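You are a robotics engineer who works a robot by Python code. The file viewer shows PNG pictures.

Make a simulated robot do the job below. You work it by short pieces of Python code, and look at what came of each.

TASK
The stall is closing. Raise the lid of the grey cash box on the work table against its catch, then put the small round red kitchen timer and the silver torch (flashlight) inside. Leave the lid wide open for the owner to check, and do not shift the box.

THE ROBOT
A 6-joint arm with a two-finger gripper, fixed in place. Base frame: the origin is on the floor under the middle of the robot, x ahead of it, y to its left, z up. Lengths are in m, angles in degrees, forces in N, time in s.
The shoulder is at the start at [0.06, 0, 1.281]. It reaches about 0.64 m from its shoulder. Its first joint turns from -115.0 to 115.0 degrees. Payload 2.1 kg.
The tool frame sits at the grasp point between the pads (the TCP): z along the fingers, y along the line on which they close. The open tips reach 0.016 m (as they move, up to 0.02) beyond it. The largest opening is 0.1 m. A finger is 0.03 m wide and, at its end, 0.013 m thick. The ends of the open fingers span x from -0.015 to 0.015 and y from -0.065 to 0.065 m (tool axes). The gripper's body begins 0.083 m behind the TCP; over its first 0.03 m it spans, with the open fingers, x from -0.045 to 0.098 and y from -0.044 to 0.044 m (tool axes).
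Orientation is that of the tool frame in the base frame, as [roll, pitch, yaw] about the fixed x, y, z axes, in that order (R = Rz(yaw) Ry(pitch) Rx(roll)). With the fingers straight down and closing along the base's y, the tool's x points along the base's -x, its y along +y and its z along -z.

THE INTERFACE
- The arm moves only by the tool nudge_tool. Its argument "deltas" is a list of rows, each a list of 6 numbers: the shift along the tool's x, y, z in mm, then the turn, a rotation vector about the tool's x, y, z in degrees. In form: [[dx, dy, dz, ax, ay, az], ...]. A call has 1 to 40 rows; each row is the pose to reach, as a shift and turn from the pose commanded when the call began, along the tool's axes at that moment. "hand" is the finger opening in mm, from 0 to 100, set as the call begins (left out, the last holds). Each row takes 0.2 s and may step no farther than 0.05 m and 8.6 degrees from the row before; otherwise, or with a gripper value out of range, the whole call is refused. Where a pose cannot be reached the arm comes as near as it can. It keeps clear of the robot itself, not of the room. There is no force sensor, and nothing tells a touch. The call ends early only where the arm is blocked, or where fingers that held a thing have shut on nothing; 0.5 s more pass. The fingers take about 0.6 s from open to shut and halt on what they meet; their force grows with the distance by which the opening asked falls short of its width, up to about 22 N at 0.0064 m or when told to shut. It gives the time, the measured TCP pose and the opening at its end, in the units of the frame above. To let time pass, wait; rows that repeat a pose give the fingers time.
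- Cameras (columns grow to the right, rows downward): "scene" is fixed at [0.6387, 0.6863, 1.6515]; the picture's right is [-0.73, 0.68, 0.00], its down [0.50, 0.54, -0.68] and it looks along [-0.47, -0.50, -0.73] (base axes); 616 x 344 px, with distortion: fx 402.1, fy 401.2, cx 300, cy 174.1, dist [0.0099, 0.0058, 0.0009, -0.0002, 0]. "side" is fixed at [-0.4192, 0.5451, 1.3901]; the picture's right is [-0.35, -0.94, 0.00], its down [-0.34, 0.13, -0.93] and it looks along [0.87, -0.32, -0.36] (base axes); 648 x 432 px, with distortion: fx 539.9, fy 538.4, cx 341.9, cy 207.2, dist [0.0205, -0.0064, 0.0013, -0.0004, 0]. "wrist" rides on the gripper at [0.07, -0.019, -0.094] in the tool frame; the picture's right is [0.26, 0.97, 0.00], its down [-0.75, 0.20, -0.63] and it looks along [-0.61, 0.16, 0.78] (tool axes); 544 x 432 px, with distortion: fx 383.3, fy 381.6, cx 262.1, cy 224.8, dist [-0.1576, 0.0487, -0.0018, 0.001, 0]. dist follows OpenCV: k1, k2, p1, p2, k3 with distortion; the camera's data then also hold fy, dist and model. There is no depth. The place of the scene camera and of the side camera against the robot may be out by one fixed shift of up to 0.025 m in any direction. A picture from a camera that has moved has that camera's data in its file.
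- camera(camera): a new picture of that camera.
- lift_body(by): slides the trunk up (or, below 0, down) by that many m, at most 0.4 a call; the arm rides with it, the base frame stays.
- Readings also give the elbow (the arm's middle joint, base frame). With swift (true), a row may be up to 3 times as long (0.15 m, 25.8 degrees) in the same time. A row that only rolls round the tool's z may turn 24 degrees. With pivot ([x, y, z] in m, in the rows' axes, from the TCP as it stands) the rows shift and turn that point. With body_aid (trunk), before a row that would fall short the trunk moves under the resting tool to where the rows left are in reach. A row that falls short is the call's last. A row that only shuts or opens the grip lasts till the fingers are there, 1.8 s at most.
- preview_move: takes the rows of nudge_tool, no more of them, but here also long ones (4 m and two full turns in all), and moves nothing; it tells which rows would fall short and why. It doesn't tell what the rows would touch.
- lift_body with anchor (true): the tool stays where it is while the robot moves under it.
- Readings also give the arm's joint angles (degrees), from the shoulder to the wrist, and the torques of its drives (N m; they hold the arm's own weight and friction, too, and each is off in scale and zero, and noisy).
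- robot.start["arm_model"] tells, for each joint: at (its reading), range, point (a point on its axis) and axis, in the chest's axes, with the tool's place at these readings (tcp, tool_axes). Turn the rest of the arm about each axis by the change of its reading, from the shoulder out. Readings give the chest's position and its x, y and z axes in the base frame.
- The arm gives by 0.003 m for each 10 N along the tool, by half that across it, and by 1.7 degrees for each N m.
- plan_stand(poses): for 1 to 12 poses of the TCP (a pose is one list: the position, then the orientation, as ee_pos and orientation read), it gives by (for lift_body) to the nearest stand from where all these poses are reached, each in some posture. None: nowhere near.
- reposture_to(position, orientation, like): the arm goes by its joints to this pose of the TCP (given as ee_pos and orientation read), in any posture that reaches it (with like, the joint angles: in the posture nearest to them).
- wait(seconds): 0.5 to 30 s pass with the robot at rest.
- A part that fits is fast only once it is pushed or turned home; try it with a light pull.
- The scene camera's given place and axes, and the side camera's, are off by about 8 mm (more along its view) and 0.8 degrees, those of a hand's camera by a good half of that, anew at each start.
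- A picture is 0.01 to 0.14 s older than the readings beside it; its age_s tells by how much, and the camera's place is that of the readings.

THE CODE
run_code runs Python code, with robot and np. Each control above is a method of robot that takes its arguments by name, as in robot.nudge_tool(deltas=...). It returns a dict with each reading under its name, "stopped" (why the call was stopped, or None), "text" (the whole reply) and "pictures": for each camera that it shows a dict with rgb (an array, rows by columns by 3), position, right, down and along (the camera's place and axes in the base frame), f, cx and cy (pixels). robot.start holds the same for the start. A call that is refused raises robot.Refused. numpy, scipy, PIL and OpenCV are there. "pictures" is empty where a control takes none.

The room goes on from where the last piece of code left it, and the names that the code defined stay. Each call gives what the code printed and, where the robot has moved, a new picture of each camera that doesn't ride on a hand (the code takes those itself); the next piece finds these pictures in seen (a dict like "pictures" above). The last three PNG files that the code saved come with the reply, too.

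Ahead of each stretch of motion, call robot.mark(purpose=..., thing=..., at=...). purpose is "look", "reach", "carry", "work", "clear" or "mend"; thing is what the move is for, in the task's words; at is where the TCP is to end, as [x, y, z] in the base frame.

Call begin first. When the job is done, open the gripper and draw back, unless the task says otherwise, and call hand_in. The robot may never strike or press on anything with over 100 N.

Request:
begin()

```text
The code runs in /workdir/runs/start0.
t: 0.0
ee_pos: [0.3308, 0.0386, 1.2988]
orientation: [-180.0, 0.0, -180.0]
gripper_width: 0.1001
joint angles: [-7.9, 11.2, 0.0, 78.9, 0.0, 89.9, 7.9]
joint torques: [-0.23, -5.44, -0.56, -2.9, -0.02, -0.01, -0.04]
elbow: [0.1333, 0.0105, 1.4881]
trunk travel left (down, up): [-0.916, 0.074]
chest position: [0.0014, -0.0004, 1.2806]
chest axes: [[1.0, 0.0004, 0.0], [-0.0004, 1.0, -0.0001], [0.0, 0.0001, 1.0]]
at 0 s; pictures: scene, side
```

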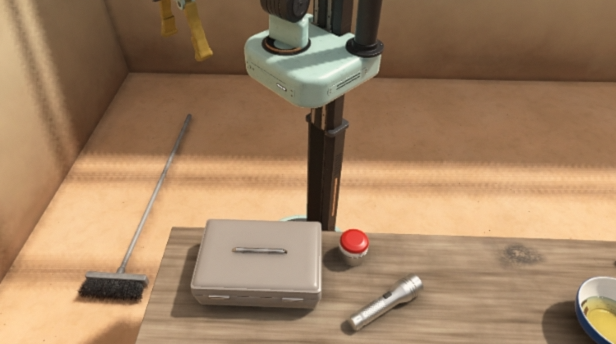

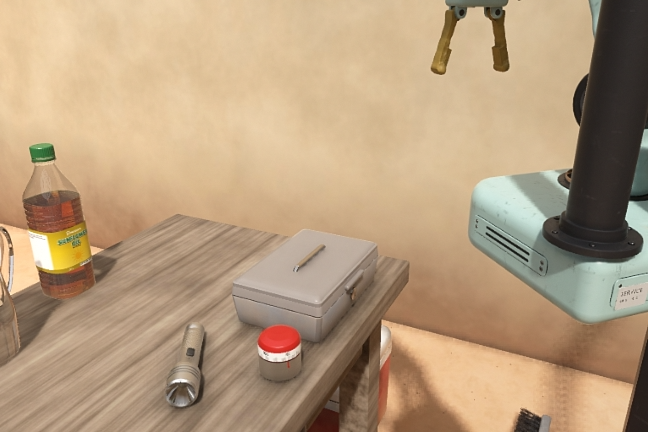

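```python
import pprint, cv2
from PIL import Image
s=robot.start
for k,v in s.items():
    if k=='pictures':
        for c,p in v.items():
            print(c,{a:(b if a!='rgb' else b.shape) for a,b in p.items()})
    else: pprint.pprint({k:v})
w=robot.camera(camera='wrist')
print(w['text'])
print({a:(b if a!='rgb' else b.shape) for a,b in w['pictures']['wrist'].items()})
def crop(p,box,sc,name):
    im=Image.fromarray(np.asarray(p['rgb']).astype(np.uint8)).crop(box)
    im=im.resize((int(im.width*sc),int(im.height*sc)),Image.BICUBIC); im.save(name)
crop(s['pictures']['scene'],(170,190,450,344),5,'a.png')
crop(s['pictures']['side'],(150,210,420,432),5,'b.png')
crop(w['pictures']['wrist'],(0,0,544,432),2,'c.png')
```

```text
{'stopped': None}
{'text': 't: 0.0\n'
         'ee_pos: [0.3308, 0.0386, 1.2988]\n'
         'orientation: [-180.0, 0.0, -180.0]\n'
         'gripper_width: 0.1001\n'
         'joint angles: [-7.9, 11.2, 0.0, 78.9, 0.0, 89.9, 7.9]\n'
         'joint torques: [-0.23, -5.44, -0.56, -2.9, -0.02, -0.01, -0.04]\n'
         'elbow: [0.1333, 0.0105, 1.4881]\n'
         'trunk travel left (down, up): [-0.916, 0.074]\n'
         'chest position: [0.0014, -0.0004, 1.2806]\n'
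         'chest axes: [[1.0, 0.0004, 0.0], [-0.0004, 1.0, -0.0001], [0.0, '
         '0.0001, 1.0]]'}
{'t': 0.0}
{'ee_pos': [0.3308, 0.0386, 1.2988]}
{'orientation': [-180.0, 0.0, -180.0]}
{'gripper_width': 0.1001}
{'joint angles': [-7.9, 11.2, 0.0, 78.9, 0.0, 89.9, 7.9]}
{'joint torques': [-0.23, -5.44, -0.56, -2.9, -0.02, -0.01, -0.04]}
{'elbow': [0.1333, 0.0105, 1.4881]}
{'trunk travel left (down, up)': [-0.916, 0.074]}
{'chest position': [0.0014, -0.0004, 1.2806]}
{'chest axes': [[1.0, 0.0004, 0.0],
                [-0.0004, 1.0, -0.0001],
                [0.0, 0.0001, 1.0]]}
scene {'position': array([0.6387, 0.6863, 1.6515]), 'right': array([-0.7338,  0.6793,  0.    ]), 'down': array([ 0.4953,  0.535 , -0.6844]), 'along': array([-0.465 , -0.5023, -0.7291]), 'f': 402.1, 'cx': 300.0, 'cy': 174.1, 'fy': 401.2, 'dist': array([ 0.0099,  0.0058,  0.0009, -0.0002,  0.    ]), 'model': 'radial', 'age_s': 0.031, 'rgb': (344, 616, 3)}
wrist {'position': array([0.2594, 0.0207, 1.3938]), 'right': array([-0.2594,  0.9658, -0.0017]), 'down': array([0.7495, 0.2024, 0.6303]), 'along': array([ 0.6091,  0.1622, -0.7764]), 'f': 383.3, 'cx': 262.1, 'cy': 224.8, 'fy': 381.6, 'dist': array([-0.1576,  0.0487, -0.0018,  0.001 ,  0.    ]), 'model': 'radial', 'age_s': 0.048, 'rgb': (432, 544, 3)}
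side {'position': array([-0.4192,  0.5451,  1.3901]), 'right': array([-0.3455, -0.9384,  0.    ]), 'down': array([-0.3405,  0.1254, -0.9318]), 'along': array([ 0.8745, -0.3219, -0.3629]), 'f': 539.9, 'cx': 341.9, 'cy': 207.2, 'fy': 538.4, 'dist': array([ 0.0205, -0.0064,  0.0013, -0.0004,  0.    ]), 'model': 'radial', 'age_s': 0.045, 'rgb': (432, 648, 3)}
{'arm_model': {'at': [-7.94, 11.21, 0.0, 78.88, -0.01, 89.9, 7.91],
               'axis': [[0.0, 0.0001, -1.0],
                        [-0.1381, 0.9904, 0.0001],
                        [0.0, 0.0, 0.0],
                        [-0.1381, 0.9904, 0.0001],
                        [0.9904, 0.1381, -0.0017],
                        [-0.1381, 0.9904, 0.0],
                        [0.0, 0.0, -1.0]],
               'point': [[0.06, -0.0002, -0.1],
                         [0.06, -0.0002, 0.0],
                         [0.0726, 0.0016, 0.0643],
                         [0.1312, 0.0097, 0.2084],
                         [0.1952, 0.0186, 0.2383],
                         [0.3309, 0.0375, 0.2381],
                         [0.3309, 0.0376, 0.1681]],
               'range': [[-112.0, 112.0],
                         [-18.0, 155.0],
                         [0.0, 0.0],
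                         [2.0, 147.0],
                         [-164.0, 164.0],
                         [-115.0, 115.0],
                         [-172.0, 172.0]],
               'slides': [False, False, False, False, False, False, False],
               'tcp': [0.3309, 0.0376, 0.0181],
               'tool_axes': [[-1.0, -0.0004, 0.0],
                             [-0.0004, 1.0, 0.0],
                             [0.0, 0.0, -1.0]]}}
taken
{'position': array([0.2594, 0.0207, 1.3938]), 'right': array([-0.2594,  0.9658, -0.0017]), 'down': array([0.7495, 0.2024, 0.6303]), 'along': array([ 0.6091,  0.1622, -0.7764]), 'f': 383.3, 'cx': 262.1, 'cy': 224.8, 'fy': 381.6, 'dist': array([-0.1576,  0.0487, -0.0018,  0.001 ,  0.    ]), 'model': 'radial', 'age_s': 0.048, 'rgb': (432, 544, 3)}
at 0 s; pictures: a.png, b.png, c.png
```

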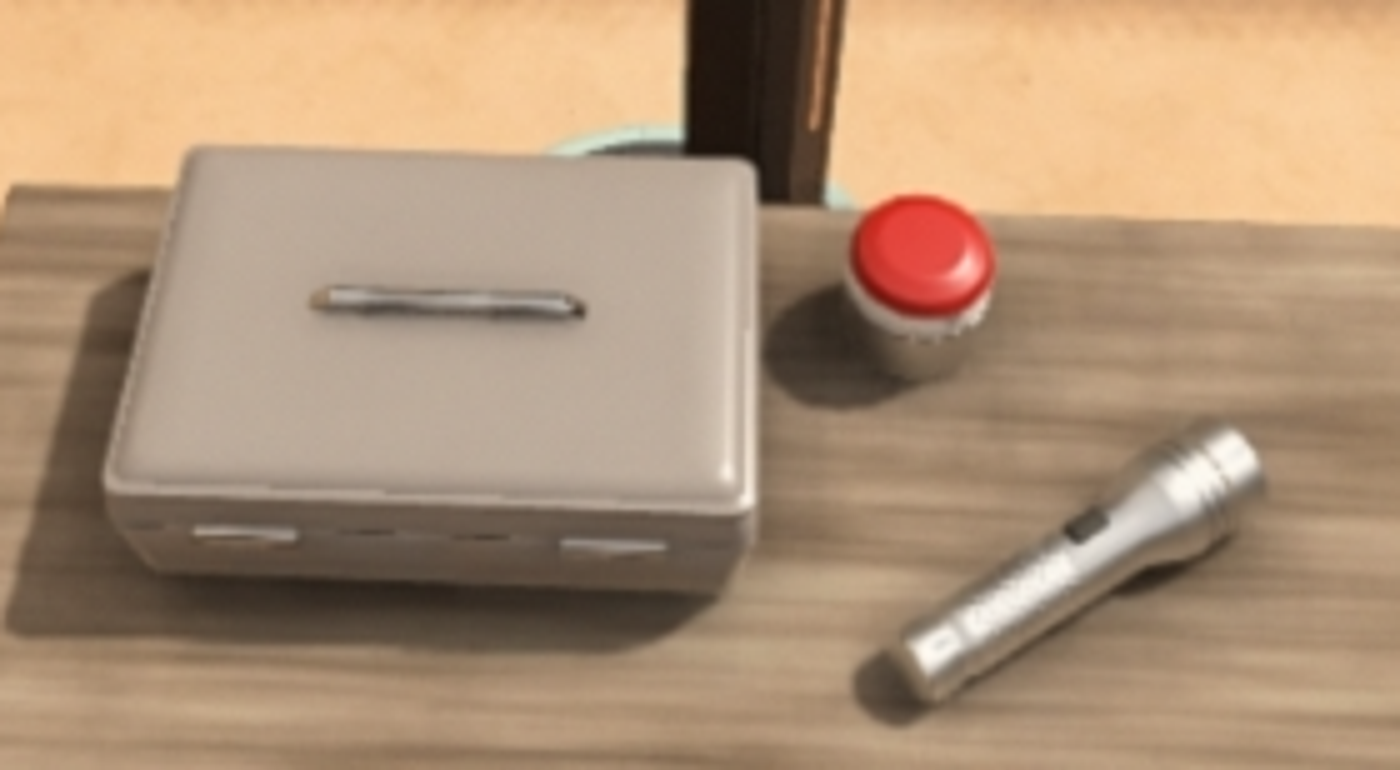

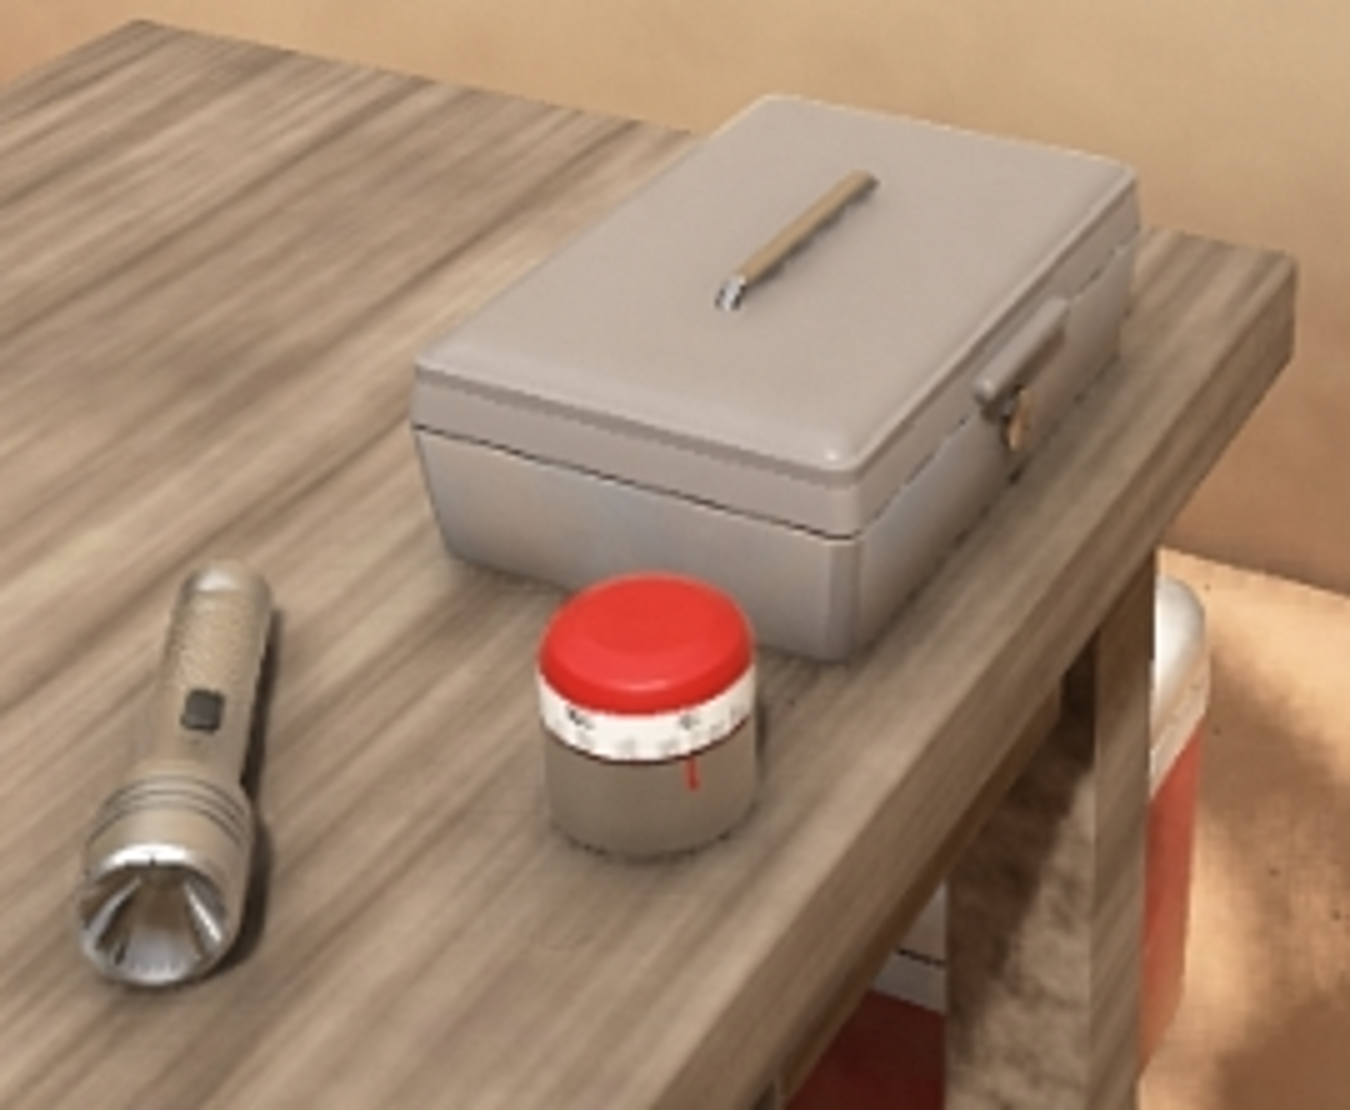

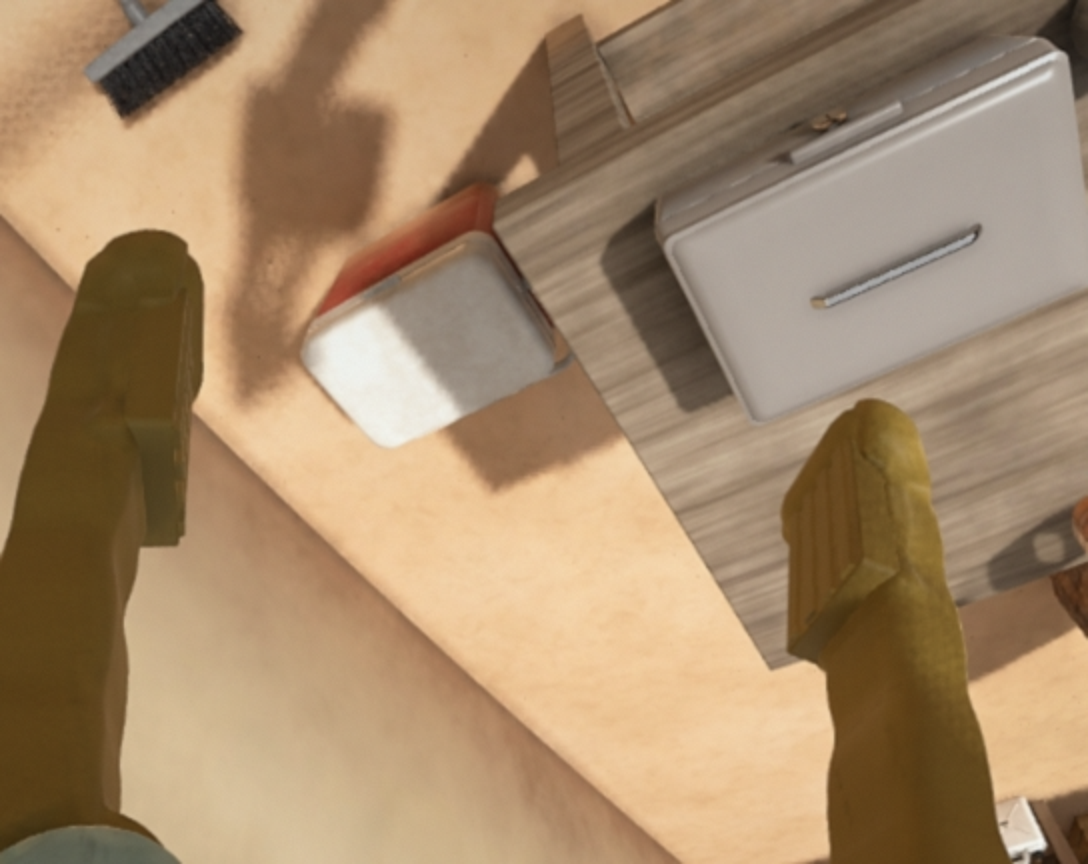

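```python
from scipy.spatial.transform import Rotation as Rot
from scipy.optimize import least_squares
P0=dict(s['pictures']); P0['wrist']=w['pictures']['wrist']
def K(p): return np.array([[p['f'],0,p['cx']],[0,p['fy'],p['cy']],[0,0,1.]])
def Rc(p): return np.array([p['right'],p['down'],p['along']],float)
def ray(p,uv):
    n=cv2.undistortPointsIter(np.array([[uv]],float),K(p),np.array(p['dist']),None,None,(3,100,1e-9))[0,0] if hasattr(cv2,'undistortPointsIter') else cv2.undistortPoints(np.array([[uv]],float),K(p),np.array(p['dist']))[0,0]
    d=Rc(p).T@np.array([n[0],n[1],1]); return np.array(p['position']),d/np.linalg.norm(d)
def proj(p,X):
    X=np.atleast_2d(np.array(X,float)); c=(X-p['position'])@Rc(p).T
    return cv2.projectPoints(c,np.zeros(3),np.zeros(3),K(p),np.array(p['dist']))[0][:,0]
def tri(obs):
    A=np.zeros((3,3));b=np.zeros(3)
    for p,uv in obs:
        o,d=ray(p,uv);M=np.eye(3)-np.outer(d,d);A+=M;b+=M@o
    X=np.linalg.solve(A,b)
    return X,[np.round(proj(p,X)[0]-uv,1) for p,uv in obs]
def onz(p,uv,z):
    o,d=ray(p,uv);return o+d*(z-o[2])/d[2]
np.set_printoptions(precision=4,suppress=True,linewidth=150)
A=lambda x,y:(P0['scene'],np.array([170+(x+.5)/5-.5,190+(y+.5)/5-.5]))
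B=lambda x,y:(P0['side'],np.array([150+(x+.5)/5-.5,210+(y+.5)/5-.5]))
C=lambda x,y:(P0['wrist'],np.array([(x+.5)/2-.5,(y+.5)/2-.5]))
pts={'FR':[A(188,150),B(1137,168),C(664,240)],
'FL':[A(755,163),B(850,472),C(1065,52)],
'BL':[A(748,512),B(414,365)],
'BR':[A(106,487),B(770,95),C(756,422)],
'hR':[A(312,302),B(873,180),C(814,304)],
'hL':[A(584,312),B(722,303),C(980,230)],
'tablecorner':[A(12,185),B(1297,255),C(494,228)],
'timer top':[A(920,243),B(648,620)],
'switch':[A(1088,525),B(202,708)],
'BLbottom':[A(722,592),B(450,555)],
'lipL':[B(985,392),C(901,104)],
'lipR':[B(1065,303),C(790,154)],
}
for k,o in pts.items(): print(k,*tri(o))
crop(P0['side'],(325,245,395,325),14,'a.png')
crop(P0['wrist'],(320,0,544,140),6,'b.png')
crop(P0['scene'],(120,0,400,140),5,'c.png')
```

```text
FR [0.4286 0.1592 0.9482] [array([-1. , -1.7]), array([1.3, 3.2]), array([2.9, 4.6])]
FL [0.2532 0.3337 0.953 ] [array([-0.5, -2.4]), array([-0.2,  3.7]), array([-0. ,  5.3])]
BL [0.3723 0.4476 0.9537] [array([-1.4, -1.5]), array([-2.1,  1. ])]
BR [0.5413 0.2739 0.9507] [array([-1. , -1.8]), array([-0.1,  2.6]), array([1.2, 2.6])]
hR [0.4376 0.2647 0.9578] [array([-0.9, -1.8]), array([-0.2,  2.6]), array([1.3, 2.8])]
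hL [0.3599 0.3436 0.9593] [array([-0.5, -2.1]), array([-0.1,  3.2]), array([0.7, 4.1])]
tablecorner [0.4796 0.0613 0.8707] [array([-1.5, -1.6]), array([1.5, 2.5]), array([3.6, 3.1])]
timer top [0.2271 0.4056 0.939 ] [array([-1. , -1.1]), array([-1.9,  1.1])]
switch [0.264  0.5289 0.9153] [array([-1.5, -1.4]), array([-2.6,  1. ])]
BLbottom [0.3754 0.44   0.8779] [array([-1.1, -1.3]), array([-1.8,  0.9])]
lipL [0.3085 0.2644 0.9405] [array([2.6, 1.5]), array([2.2, 3.6])]
lipR [0.3572 0.2148 0.9397] [array([3. , 1.7]), array([2.7, 4.3])]
at 0 s; pictures: a.png, b.png, c.png
```

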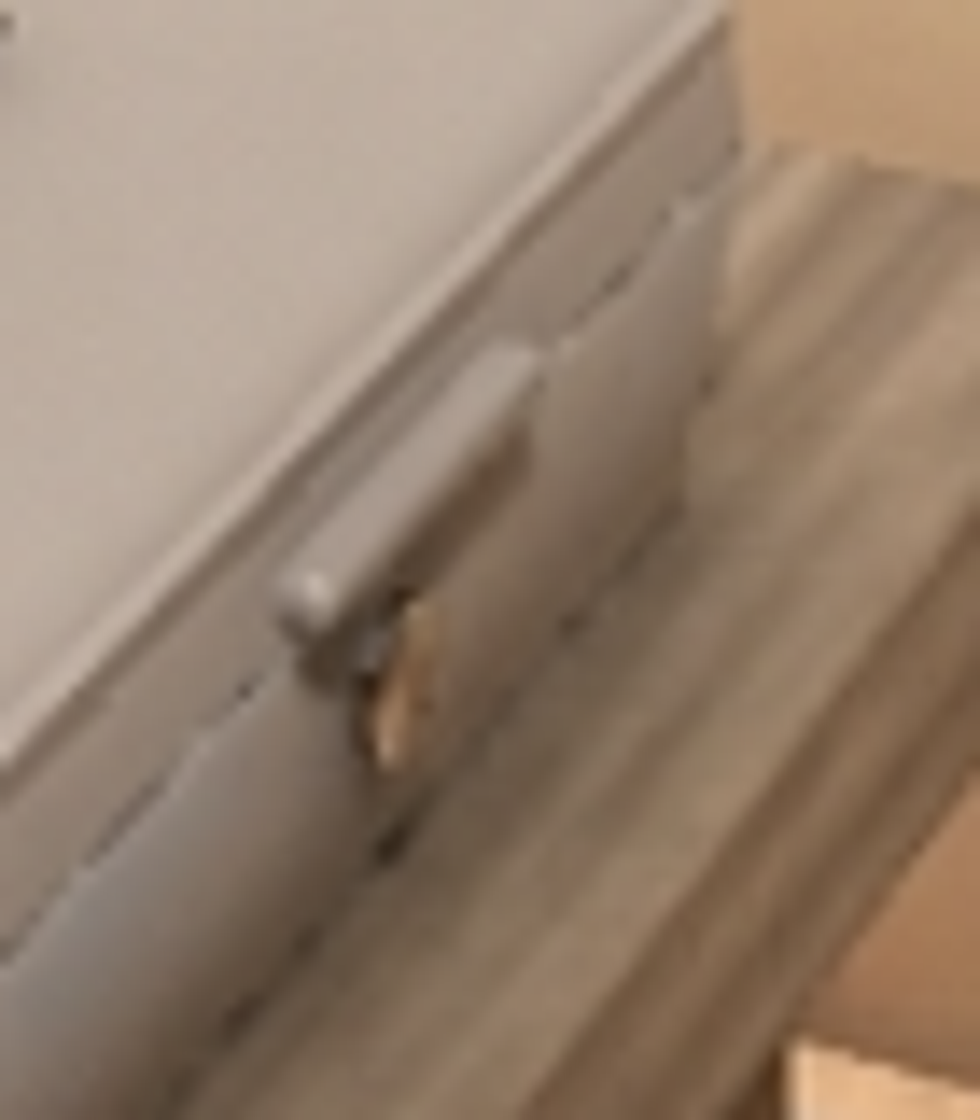

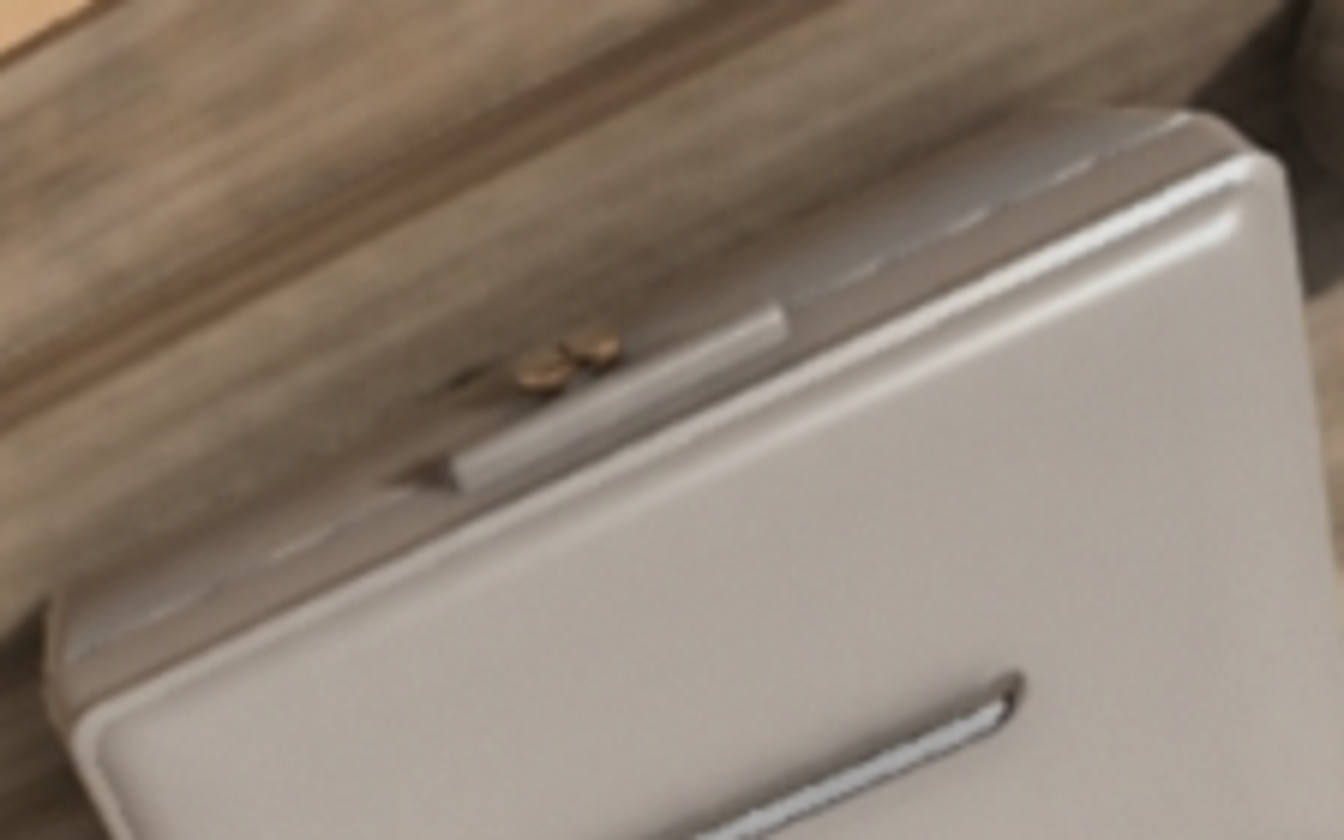

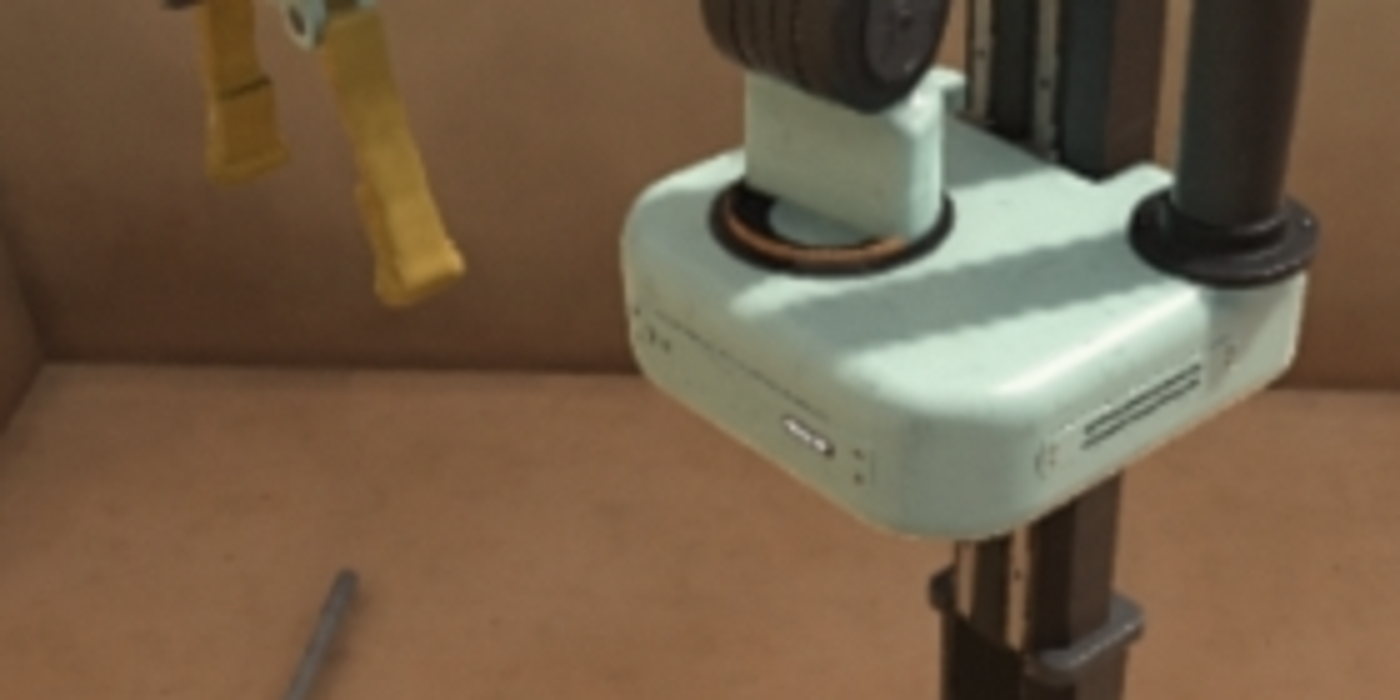

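```python
def avgpic(cam,n=6):
    ps=[robot.camera(camera=cam)['pictures'][cam] for i in range(n)]
    p=dict(ps[-1]); p['rgb']=np.mean([np.asarray(q['rgb'],float) for q in ps],0); return p
P0={c:avgpic(c) for c in ['scene','side','wrist']}
def pose(r): return np.array(r['ee_pos']),Rot.from_euler('xyz',r['orientation'],degrees=True).as_matrix()
def show(p,box,sc,name,pts=None,lines=None,gamma=1):
    a=(255*(np.asarray(p['rgb'],float)/255)**gamma).astype(np.uint8)
    im=Image.fromarray(a).crop(box); im=np.array(im.resize((int(im.width*sc),int(im.height*sc)),Image.BICUBIC))
    f=lambda X:(proj(p,X)-box[:2]+.5)*sc-.5
    if pts is not None:
        for q in f(pts): cv2.circle(im,(int(round(q[0])),int(round(q[1]))),3,(0,0,255),-1)
    for L in (lines or []):
        L=np.array(L); LL=np.vstack([np.linspace(L[i],L[i+1],8) for i in range(len(L)-1)])
        cv2.polylines(im,[np.round(f(LL)).astype(np.int32)],False,(0,255,0),1,cv2.LINE_AA)
    Image.fromarray(im).save(name)
def tips(p,R,w,ext=.016):
    return [[p+R@np.array([x,sg*y,ext]) for x,y in [(-.015,w/2),(.015,w/2),(.015,w/2+.013),(-.015,w/2+.013),(-.015,w/2)]] for sg in(1,-1)]
p0,R0=pose(s)
show(P0['scene'],(145,0,235,75),12,'a.png',lines=tips(p0,R0,.1))
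show(P0['side'],(415,0,525,90),10,'b.png',lines=tips(p0,R0,.1))
show(P0['wrist'],(0,0,544,432),2.5,'c.png',lines=tips(p0,R0,.1),gamma=.7)
for k,o in {'tail':[A(908,672),B(226,592)],'head':[A(1240,462),B(155,925)]}.items(): print(k,*tri(o))
```

```text
tail [0.3517 0.5155 0.8956] [array([-1.7, -1.7]), array([-2.7,  1.1])]
head [0.1907 0.5499 0.9028] [array([-2. , -1.6]), array([-3.6,  1.4])]
at 0 s; pictures: a.png, b.png, c.png
```

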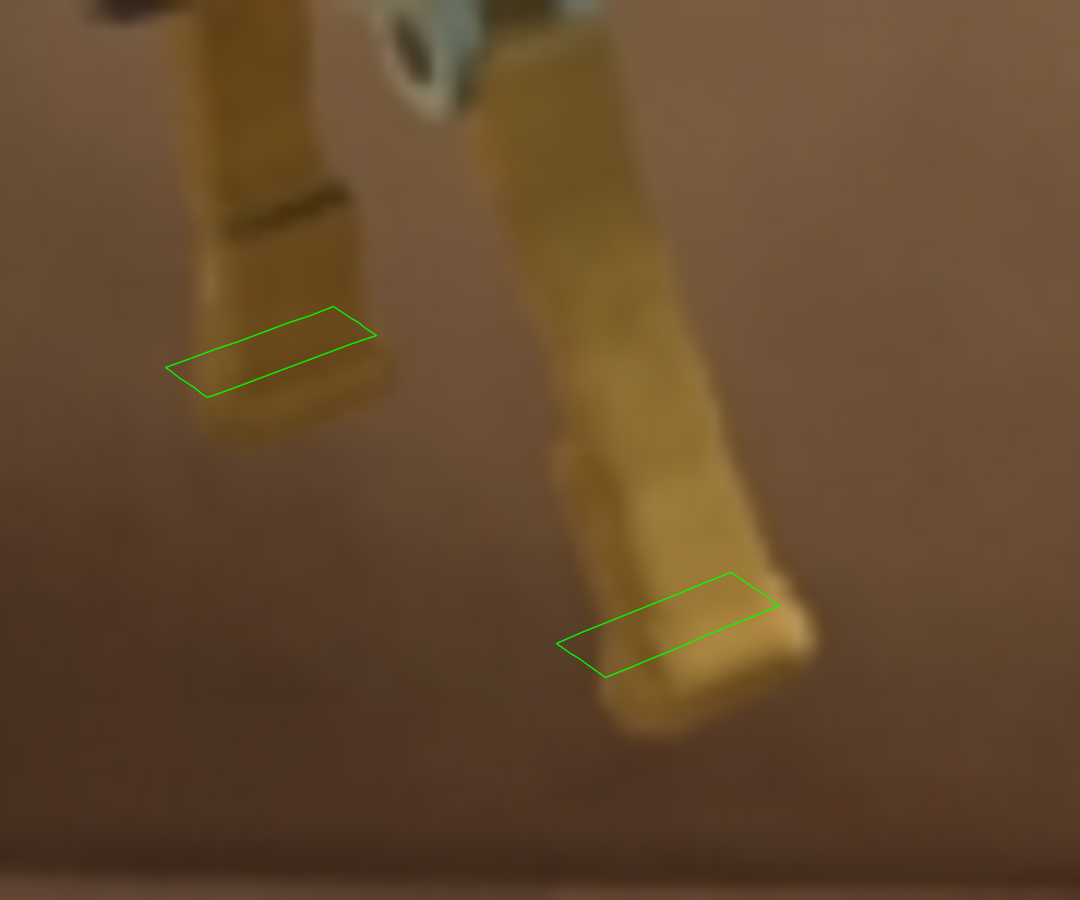

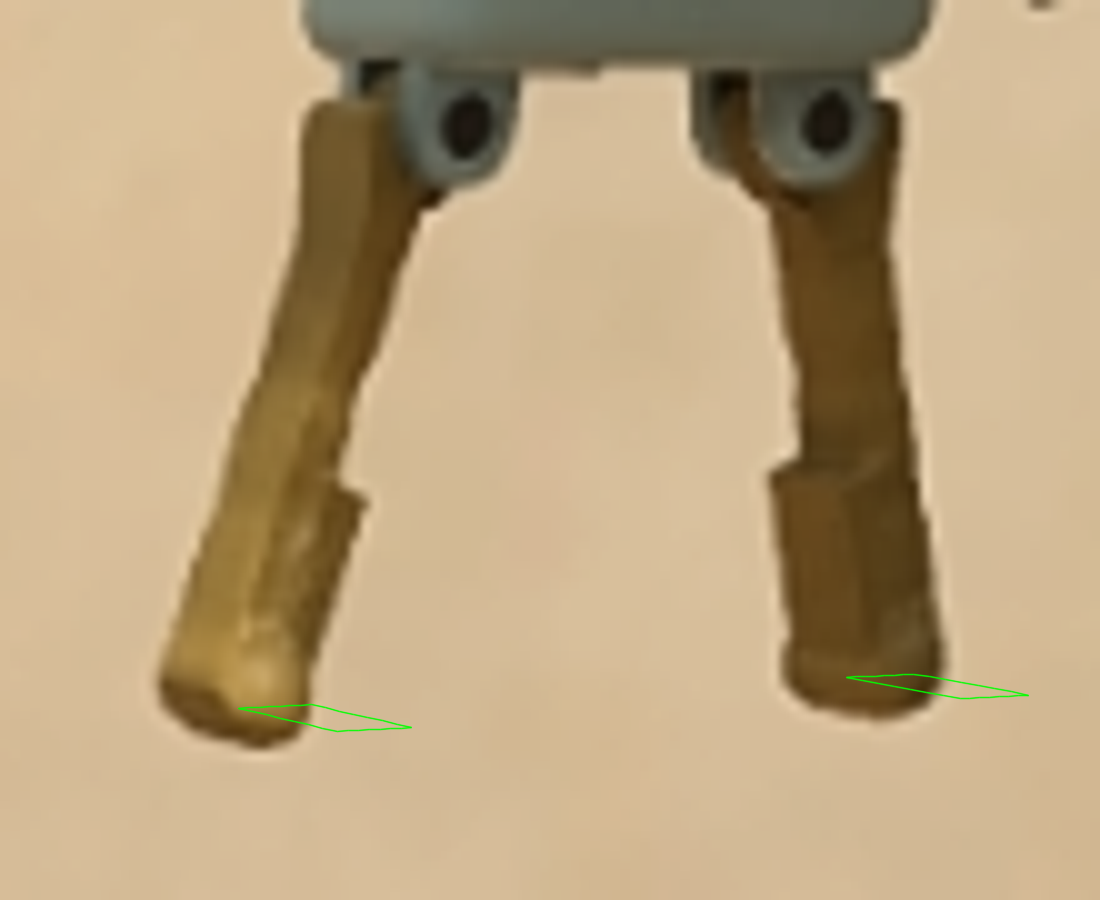

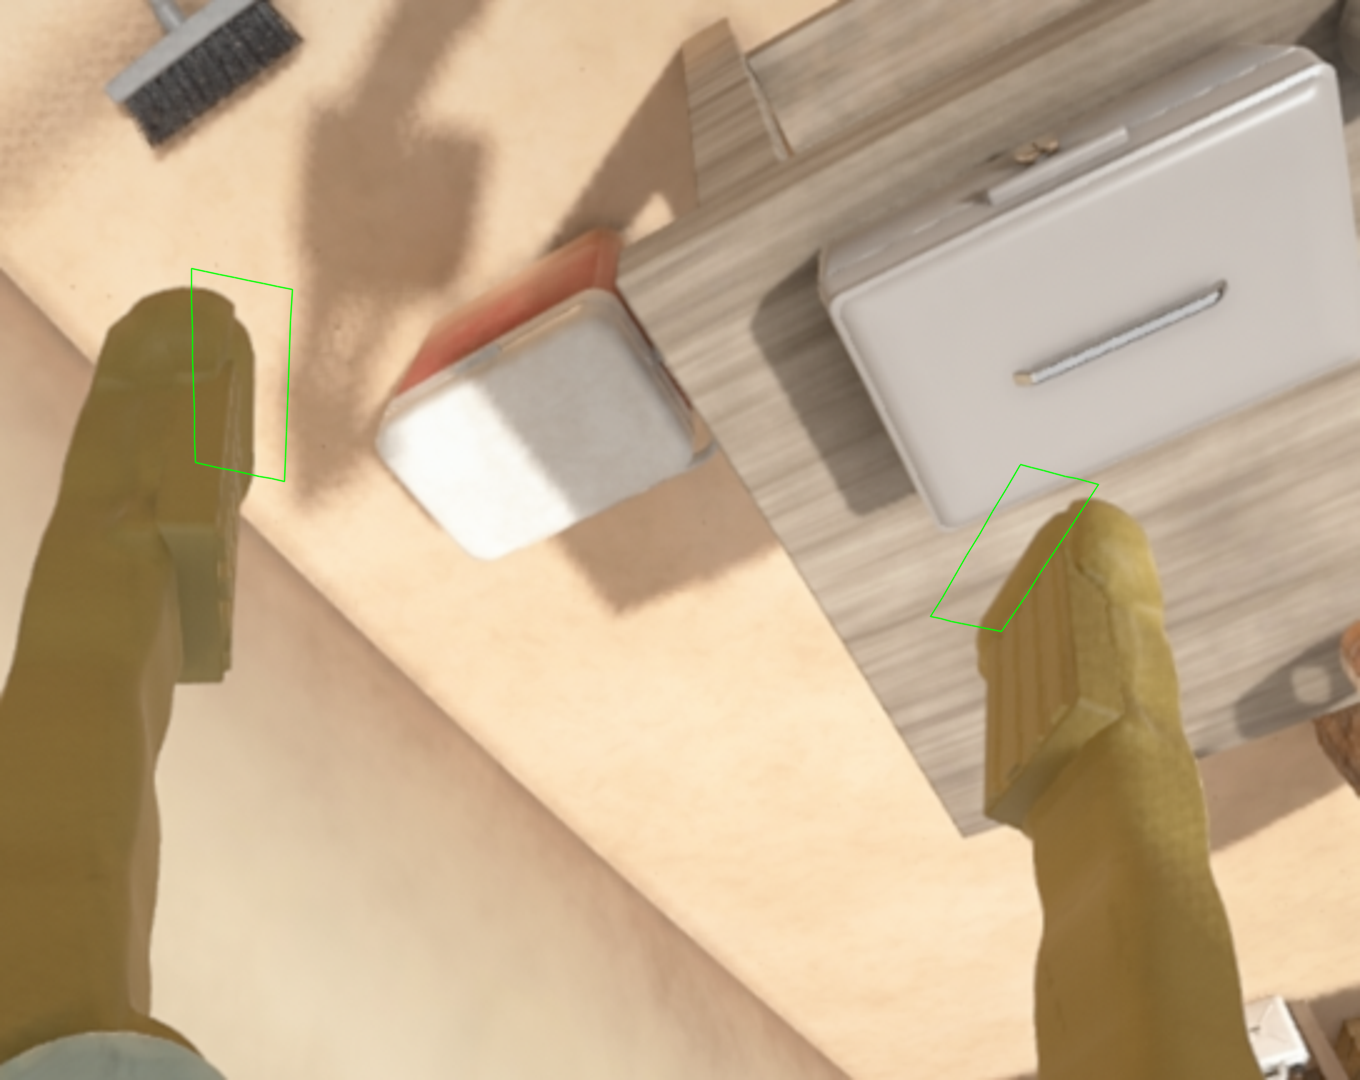

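```python
def Z(box,sc): return lambda x,y: np.array([box[0]+(x+.5)/sc-.5,box[1]+(y+.5)/sc-.5])
def corr(p,d):
    q=dict(p);R=Rc(p);q['position']=np.array(p['position'])+R.T@d[:3]
    R2=Rot.from_rotvec(d[3:]).as_matrix().T@R
    q['right'],q['down'],q['along']=R2;return q
OBS=[] # (name, cam, pic, uv, sigma)
def camname(p): return {402.1:'scene',539.9:'side',383.3:'wrist'}[round(float(p['f']),1)]
for k,o in {**pts,'tail':[A(908,672),B(226,592)],'head':[A(1240,462),B(155,925)]}.items():
    for p,uv in o: OBS.append((k,camname(p),p,uv,1.5 if k in('tail','head','BLbottom') else .6))
KNOWN={'t0+':p0+R0@[0,.06,.014],'t0-':p0+R0@[0,-.06,.014]}
za=Z((145,0),12);zb=Z((415,0),10)
OBS+=[('t0-','scene',P0['scene'],za(298,402),1.5),('t0+','scene',P0['scene'],za(712,686),1.5),('t0+','side',P0['side'],zb(232,718),1.5),('t0-','side',P0['side'],zb(862,695),1.5)]
cams=['scene','side','wrist']
def BA(verbose=True):
    global D,X
    names=list(dict.fromkeys(o[0] for o in OBS if o[0] not in KNOWN))
    X0=np.array([tri([(o[2],o[3]) for o in OBS if o[0]==n])[0] for n in names])
    def un(x): return {c:x[6*i:6*i+6] for i,c in enumerate(cams)},{**KNOWN,**{n:x[18+3*i:21+3*i] for i,n in enumerate(names)}}
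    def f(x):
        D,X=un(x);r=[]
        for n,c,p,uv,sg in OBS: r+=list((proj(corr(p,D[c]),X[n])[0]-uv)/sg)
        for c in cams:
            r+=list(D[c]/(np.array([.003,.003,.004,.006,.006,.006]) if c=='wrist' else np.array([.012,.012,.015,.01,.01,.01])))
        zs=np.array([X[k][2] for k in('FR','FL','BL','BR')]); r+=list((zs-zs.mean())/.001)
        return np.array(r)
    sol=least_squares(f,np.r_[np.zeros(18),X0.ravel()],x_scale=.01,loss='soft_l1')
    D,X=un(sol.x)
    if verbose:
        print(D)
        for n in X: print(n,X[n],[np.round(proj(corr(p,D[c]),X[n])[0]-uv,1).tolist() for m,c,p,uv,sg in OBS if m==n])
BA()
CP=lambda p:corr(p,D[camname(p)])
am=s['arm_model']
def fk(q,zc):
    T=np.eye(4);P=[]
    for i in range(7):
        a=np.array(am['axis'][i]);pt=np.array(am['point'][i]);P.append((T@np.r_[pt,1])[:3])
        if np.linalg.norm(a)<.5: continue
        R=Rot.from_rotvec(a/np.linalg.norm(a)*np.radians(q[i]-am['at'][i])).as_matrix()
        M=np.eye(4);M[:3,:3]=R;M[:3,3]=pt-R@pt;T=T@M
    c=np.array([0,0.001,zc])
    return (T@np.r_[am['tcp'],1])[:3]+c,T[:3,:3]@np.array(am['tool_axes']).T,np.array(P)+c
for n in ['switch','tail','head','timer top']:
    d=X[n][:2]-[.06,0];print(n,np.linalg.norm(d),np.degrees(np.arctan2(d[1],d[0])))
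```

```text
{'scene': array([-0.0015, -0.0071, -0.0026,  0.0026, -0.0042,  0.0029]), 'side': array([ 0.0062,  0.0016, -0.0187, -0.001 ,  0.0026, -0.0012]), 'wrist': array([-0.0011,  0.0005,  0.003 , -0.002 , -0.0042, -0.0009])}
t0+ [0.3308 0.0986 1.2848] [[-0.0, 0.6], [-0.2, 0.3]]
t0- [ 0.3308 -0.0214  1.2848] [[-0.6, 0.1], [0.7, -0.6]]
FR [0.4271 0.1506 0.9498] [[0.1, -0.5], [0.4, 0.1], [0.2, 0.5]]
FL [0.2527 0.3266 0.9514] [[-0.2, 0.1], [-0.8, 0.0], [-0.3, -0.4]]
BL [0.3686 0.4402 0.9503] [[-0.0, -0.1], [-0.1, -0.1]]
BR [0.5407 0.266  0.9508] [[0.3, -0.2], [-0.2, 0.4], [-0.3, 0.2]]
hR [0.437  0.2569 0.9583] [[-0.1, -0.0], [-0.5, -0.3], [-0.1, -0.3]]
hL [0.3594 0.3361 0.9586] [[-0.1, 0.0], [0.2, 0.1], [0.1, 0.1]]
tablecorner [0.479  0.0523 0.871 ] [[-0.3, 0.2], [-0.1, -0.3], [0.1, -0.4]]
timer top [0.2214 0.3976 0.9347] [[0.3, 0.3], [0.2, -0.1]]
switch [0.2584 0.5229 0.9104] [[0.1, 0.1], [0.1, -0.0]]
BLbottom [0.3717 0.4322 0.8726] [[0.2, 0.2], [0.2, -0.1]]
lipL [0.3101 0.2589 0.9354] [[-0.0, -0.0], [-0.0, -0.0]]
lipR [0.3582 0.2083 0.9355] [[0.7, 0.3], [0.2, 0.3]]
tail [0.3475 0.509  0.8905] [[-0.2, -0.2], [-0.2, 0.1]]
head [0.1838 0.544  0.8975] [[-0.3, -0.2], [-0.2, 0.1]]
switch 0.559261929851029 69.22319141619901
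tail 0.584589104371071 60.540030974262756
head 0.5579256675572969 77.17593341861041
timer top 0.42910088555074805 67.90686378959045
at 0 s; pictures: none, as the robot has not moved
```

```python
def boxframe():
    global O,U,V,RB
    O=np.mean([X[k] for k in('FR','FL','BL','BR')],0);O[2]=0
    V=(X['FL']-X['FR']+X['BL']-X['BR']);V[2]=0;V/=np.linalg.norm(V);U=np.cross(V,[0,0,1]);RB=np.array([U,V,[0,0,1]]).T
boxframe()
toB=lambda x:(np.array(x)-O)@RB
frB=lambda x:np.array(x)@RB.T+O
print(O,U,V,'shoulder',toB([.06,0,0]))
for n in X: print(n,toB(X[n]))
def onplane(p,uv,ax,val):
    o,d=ray(CP(p),uv);o=toB(o);d=d@RB;return o+d*(val-o[ax])/d[ax]
print('seam',onplane(*B(600,478),1,.125),onplane(*B(820,537),1,.125),onplane(*B(420,430),1,.125))
print('hinge',onplane(*A(247,533),0,.086),onplane(*A(612,546),0,.086))
def rect(u0,u1,v0,v1,z): return frB([[u0,v0,z],[u1,v0,z],[u1,v1,z],[u0,v1,z],[u0,v0,z]])
L=[rect(-.084,.084,-.125,.125,.95),rect(-.084,.084,-.125,.125,.93),rect(-.094,-.084,-.035,.035,.936)]
show(CP(P0['scene']),(180,205,340,320),8,'a.png',lines=L)
show(CP(P0['side']),(220,215,390,355),8,'b.png',lines=L)
show(CP(P0['wrist']),(320,0,544,220),6,'c.png',lines=L)
```

```text
[0.3973 0.2959 0.    ] [ 0.7107  0.7035 -0.    ] [-0.7035  0.7107  0.    ] shoulder [-0.4478  0.027   0.    ]
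t0+ [-0.186  -0.0934  1.2848]
t0- [-0.2704 -0.1787  1.2848]
FR [-0.081  -0.1243  0.9498]
FL [-0.0812  0.1236  0.9514]
BL [0.0812 0.1228 0.9503]
BR [ 0.081  -0.1221  0.9508]
hR [ 0.0008 -0.0556  0.9583]
hL [0.0013 0.0552 0.9586]
tablecorner [-0.1132 -0.2306  0.871 ]
timer top [-0.0535  0.196   0.9347]
switch [0.061  0.2591 0.9104]
BLbottom [0.0777 0.1149 0.8726]
lipL [-0.088   0.035   0.9354]
lipR [-0.0894 -0.0347  0.9355]
tail [0.1146 0.1865 0.8905]
head [0.0229 0.3265 0.8975]
seam [0.0084 0.125  0.9268] [-0.0723  0.125   0.9264] [0.079 0.125 0.927]
hinge [ 0.086  -0.071   0.9266] [0.086  0.071  0.9275]
at 0 s; pictures: a.png, b.png, c.png
```

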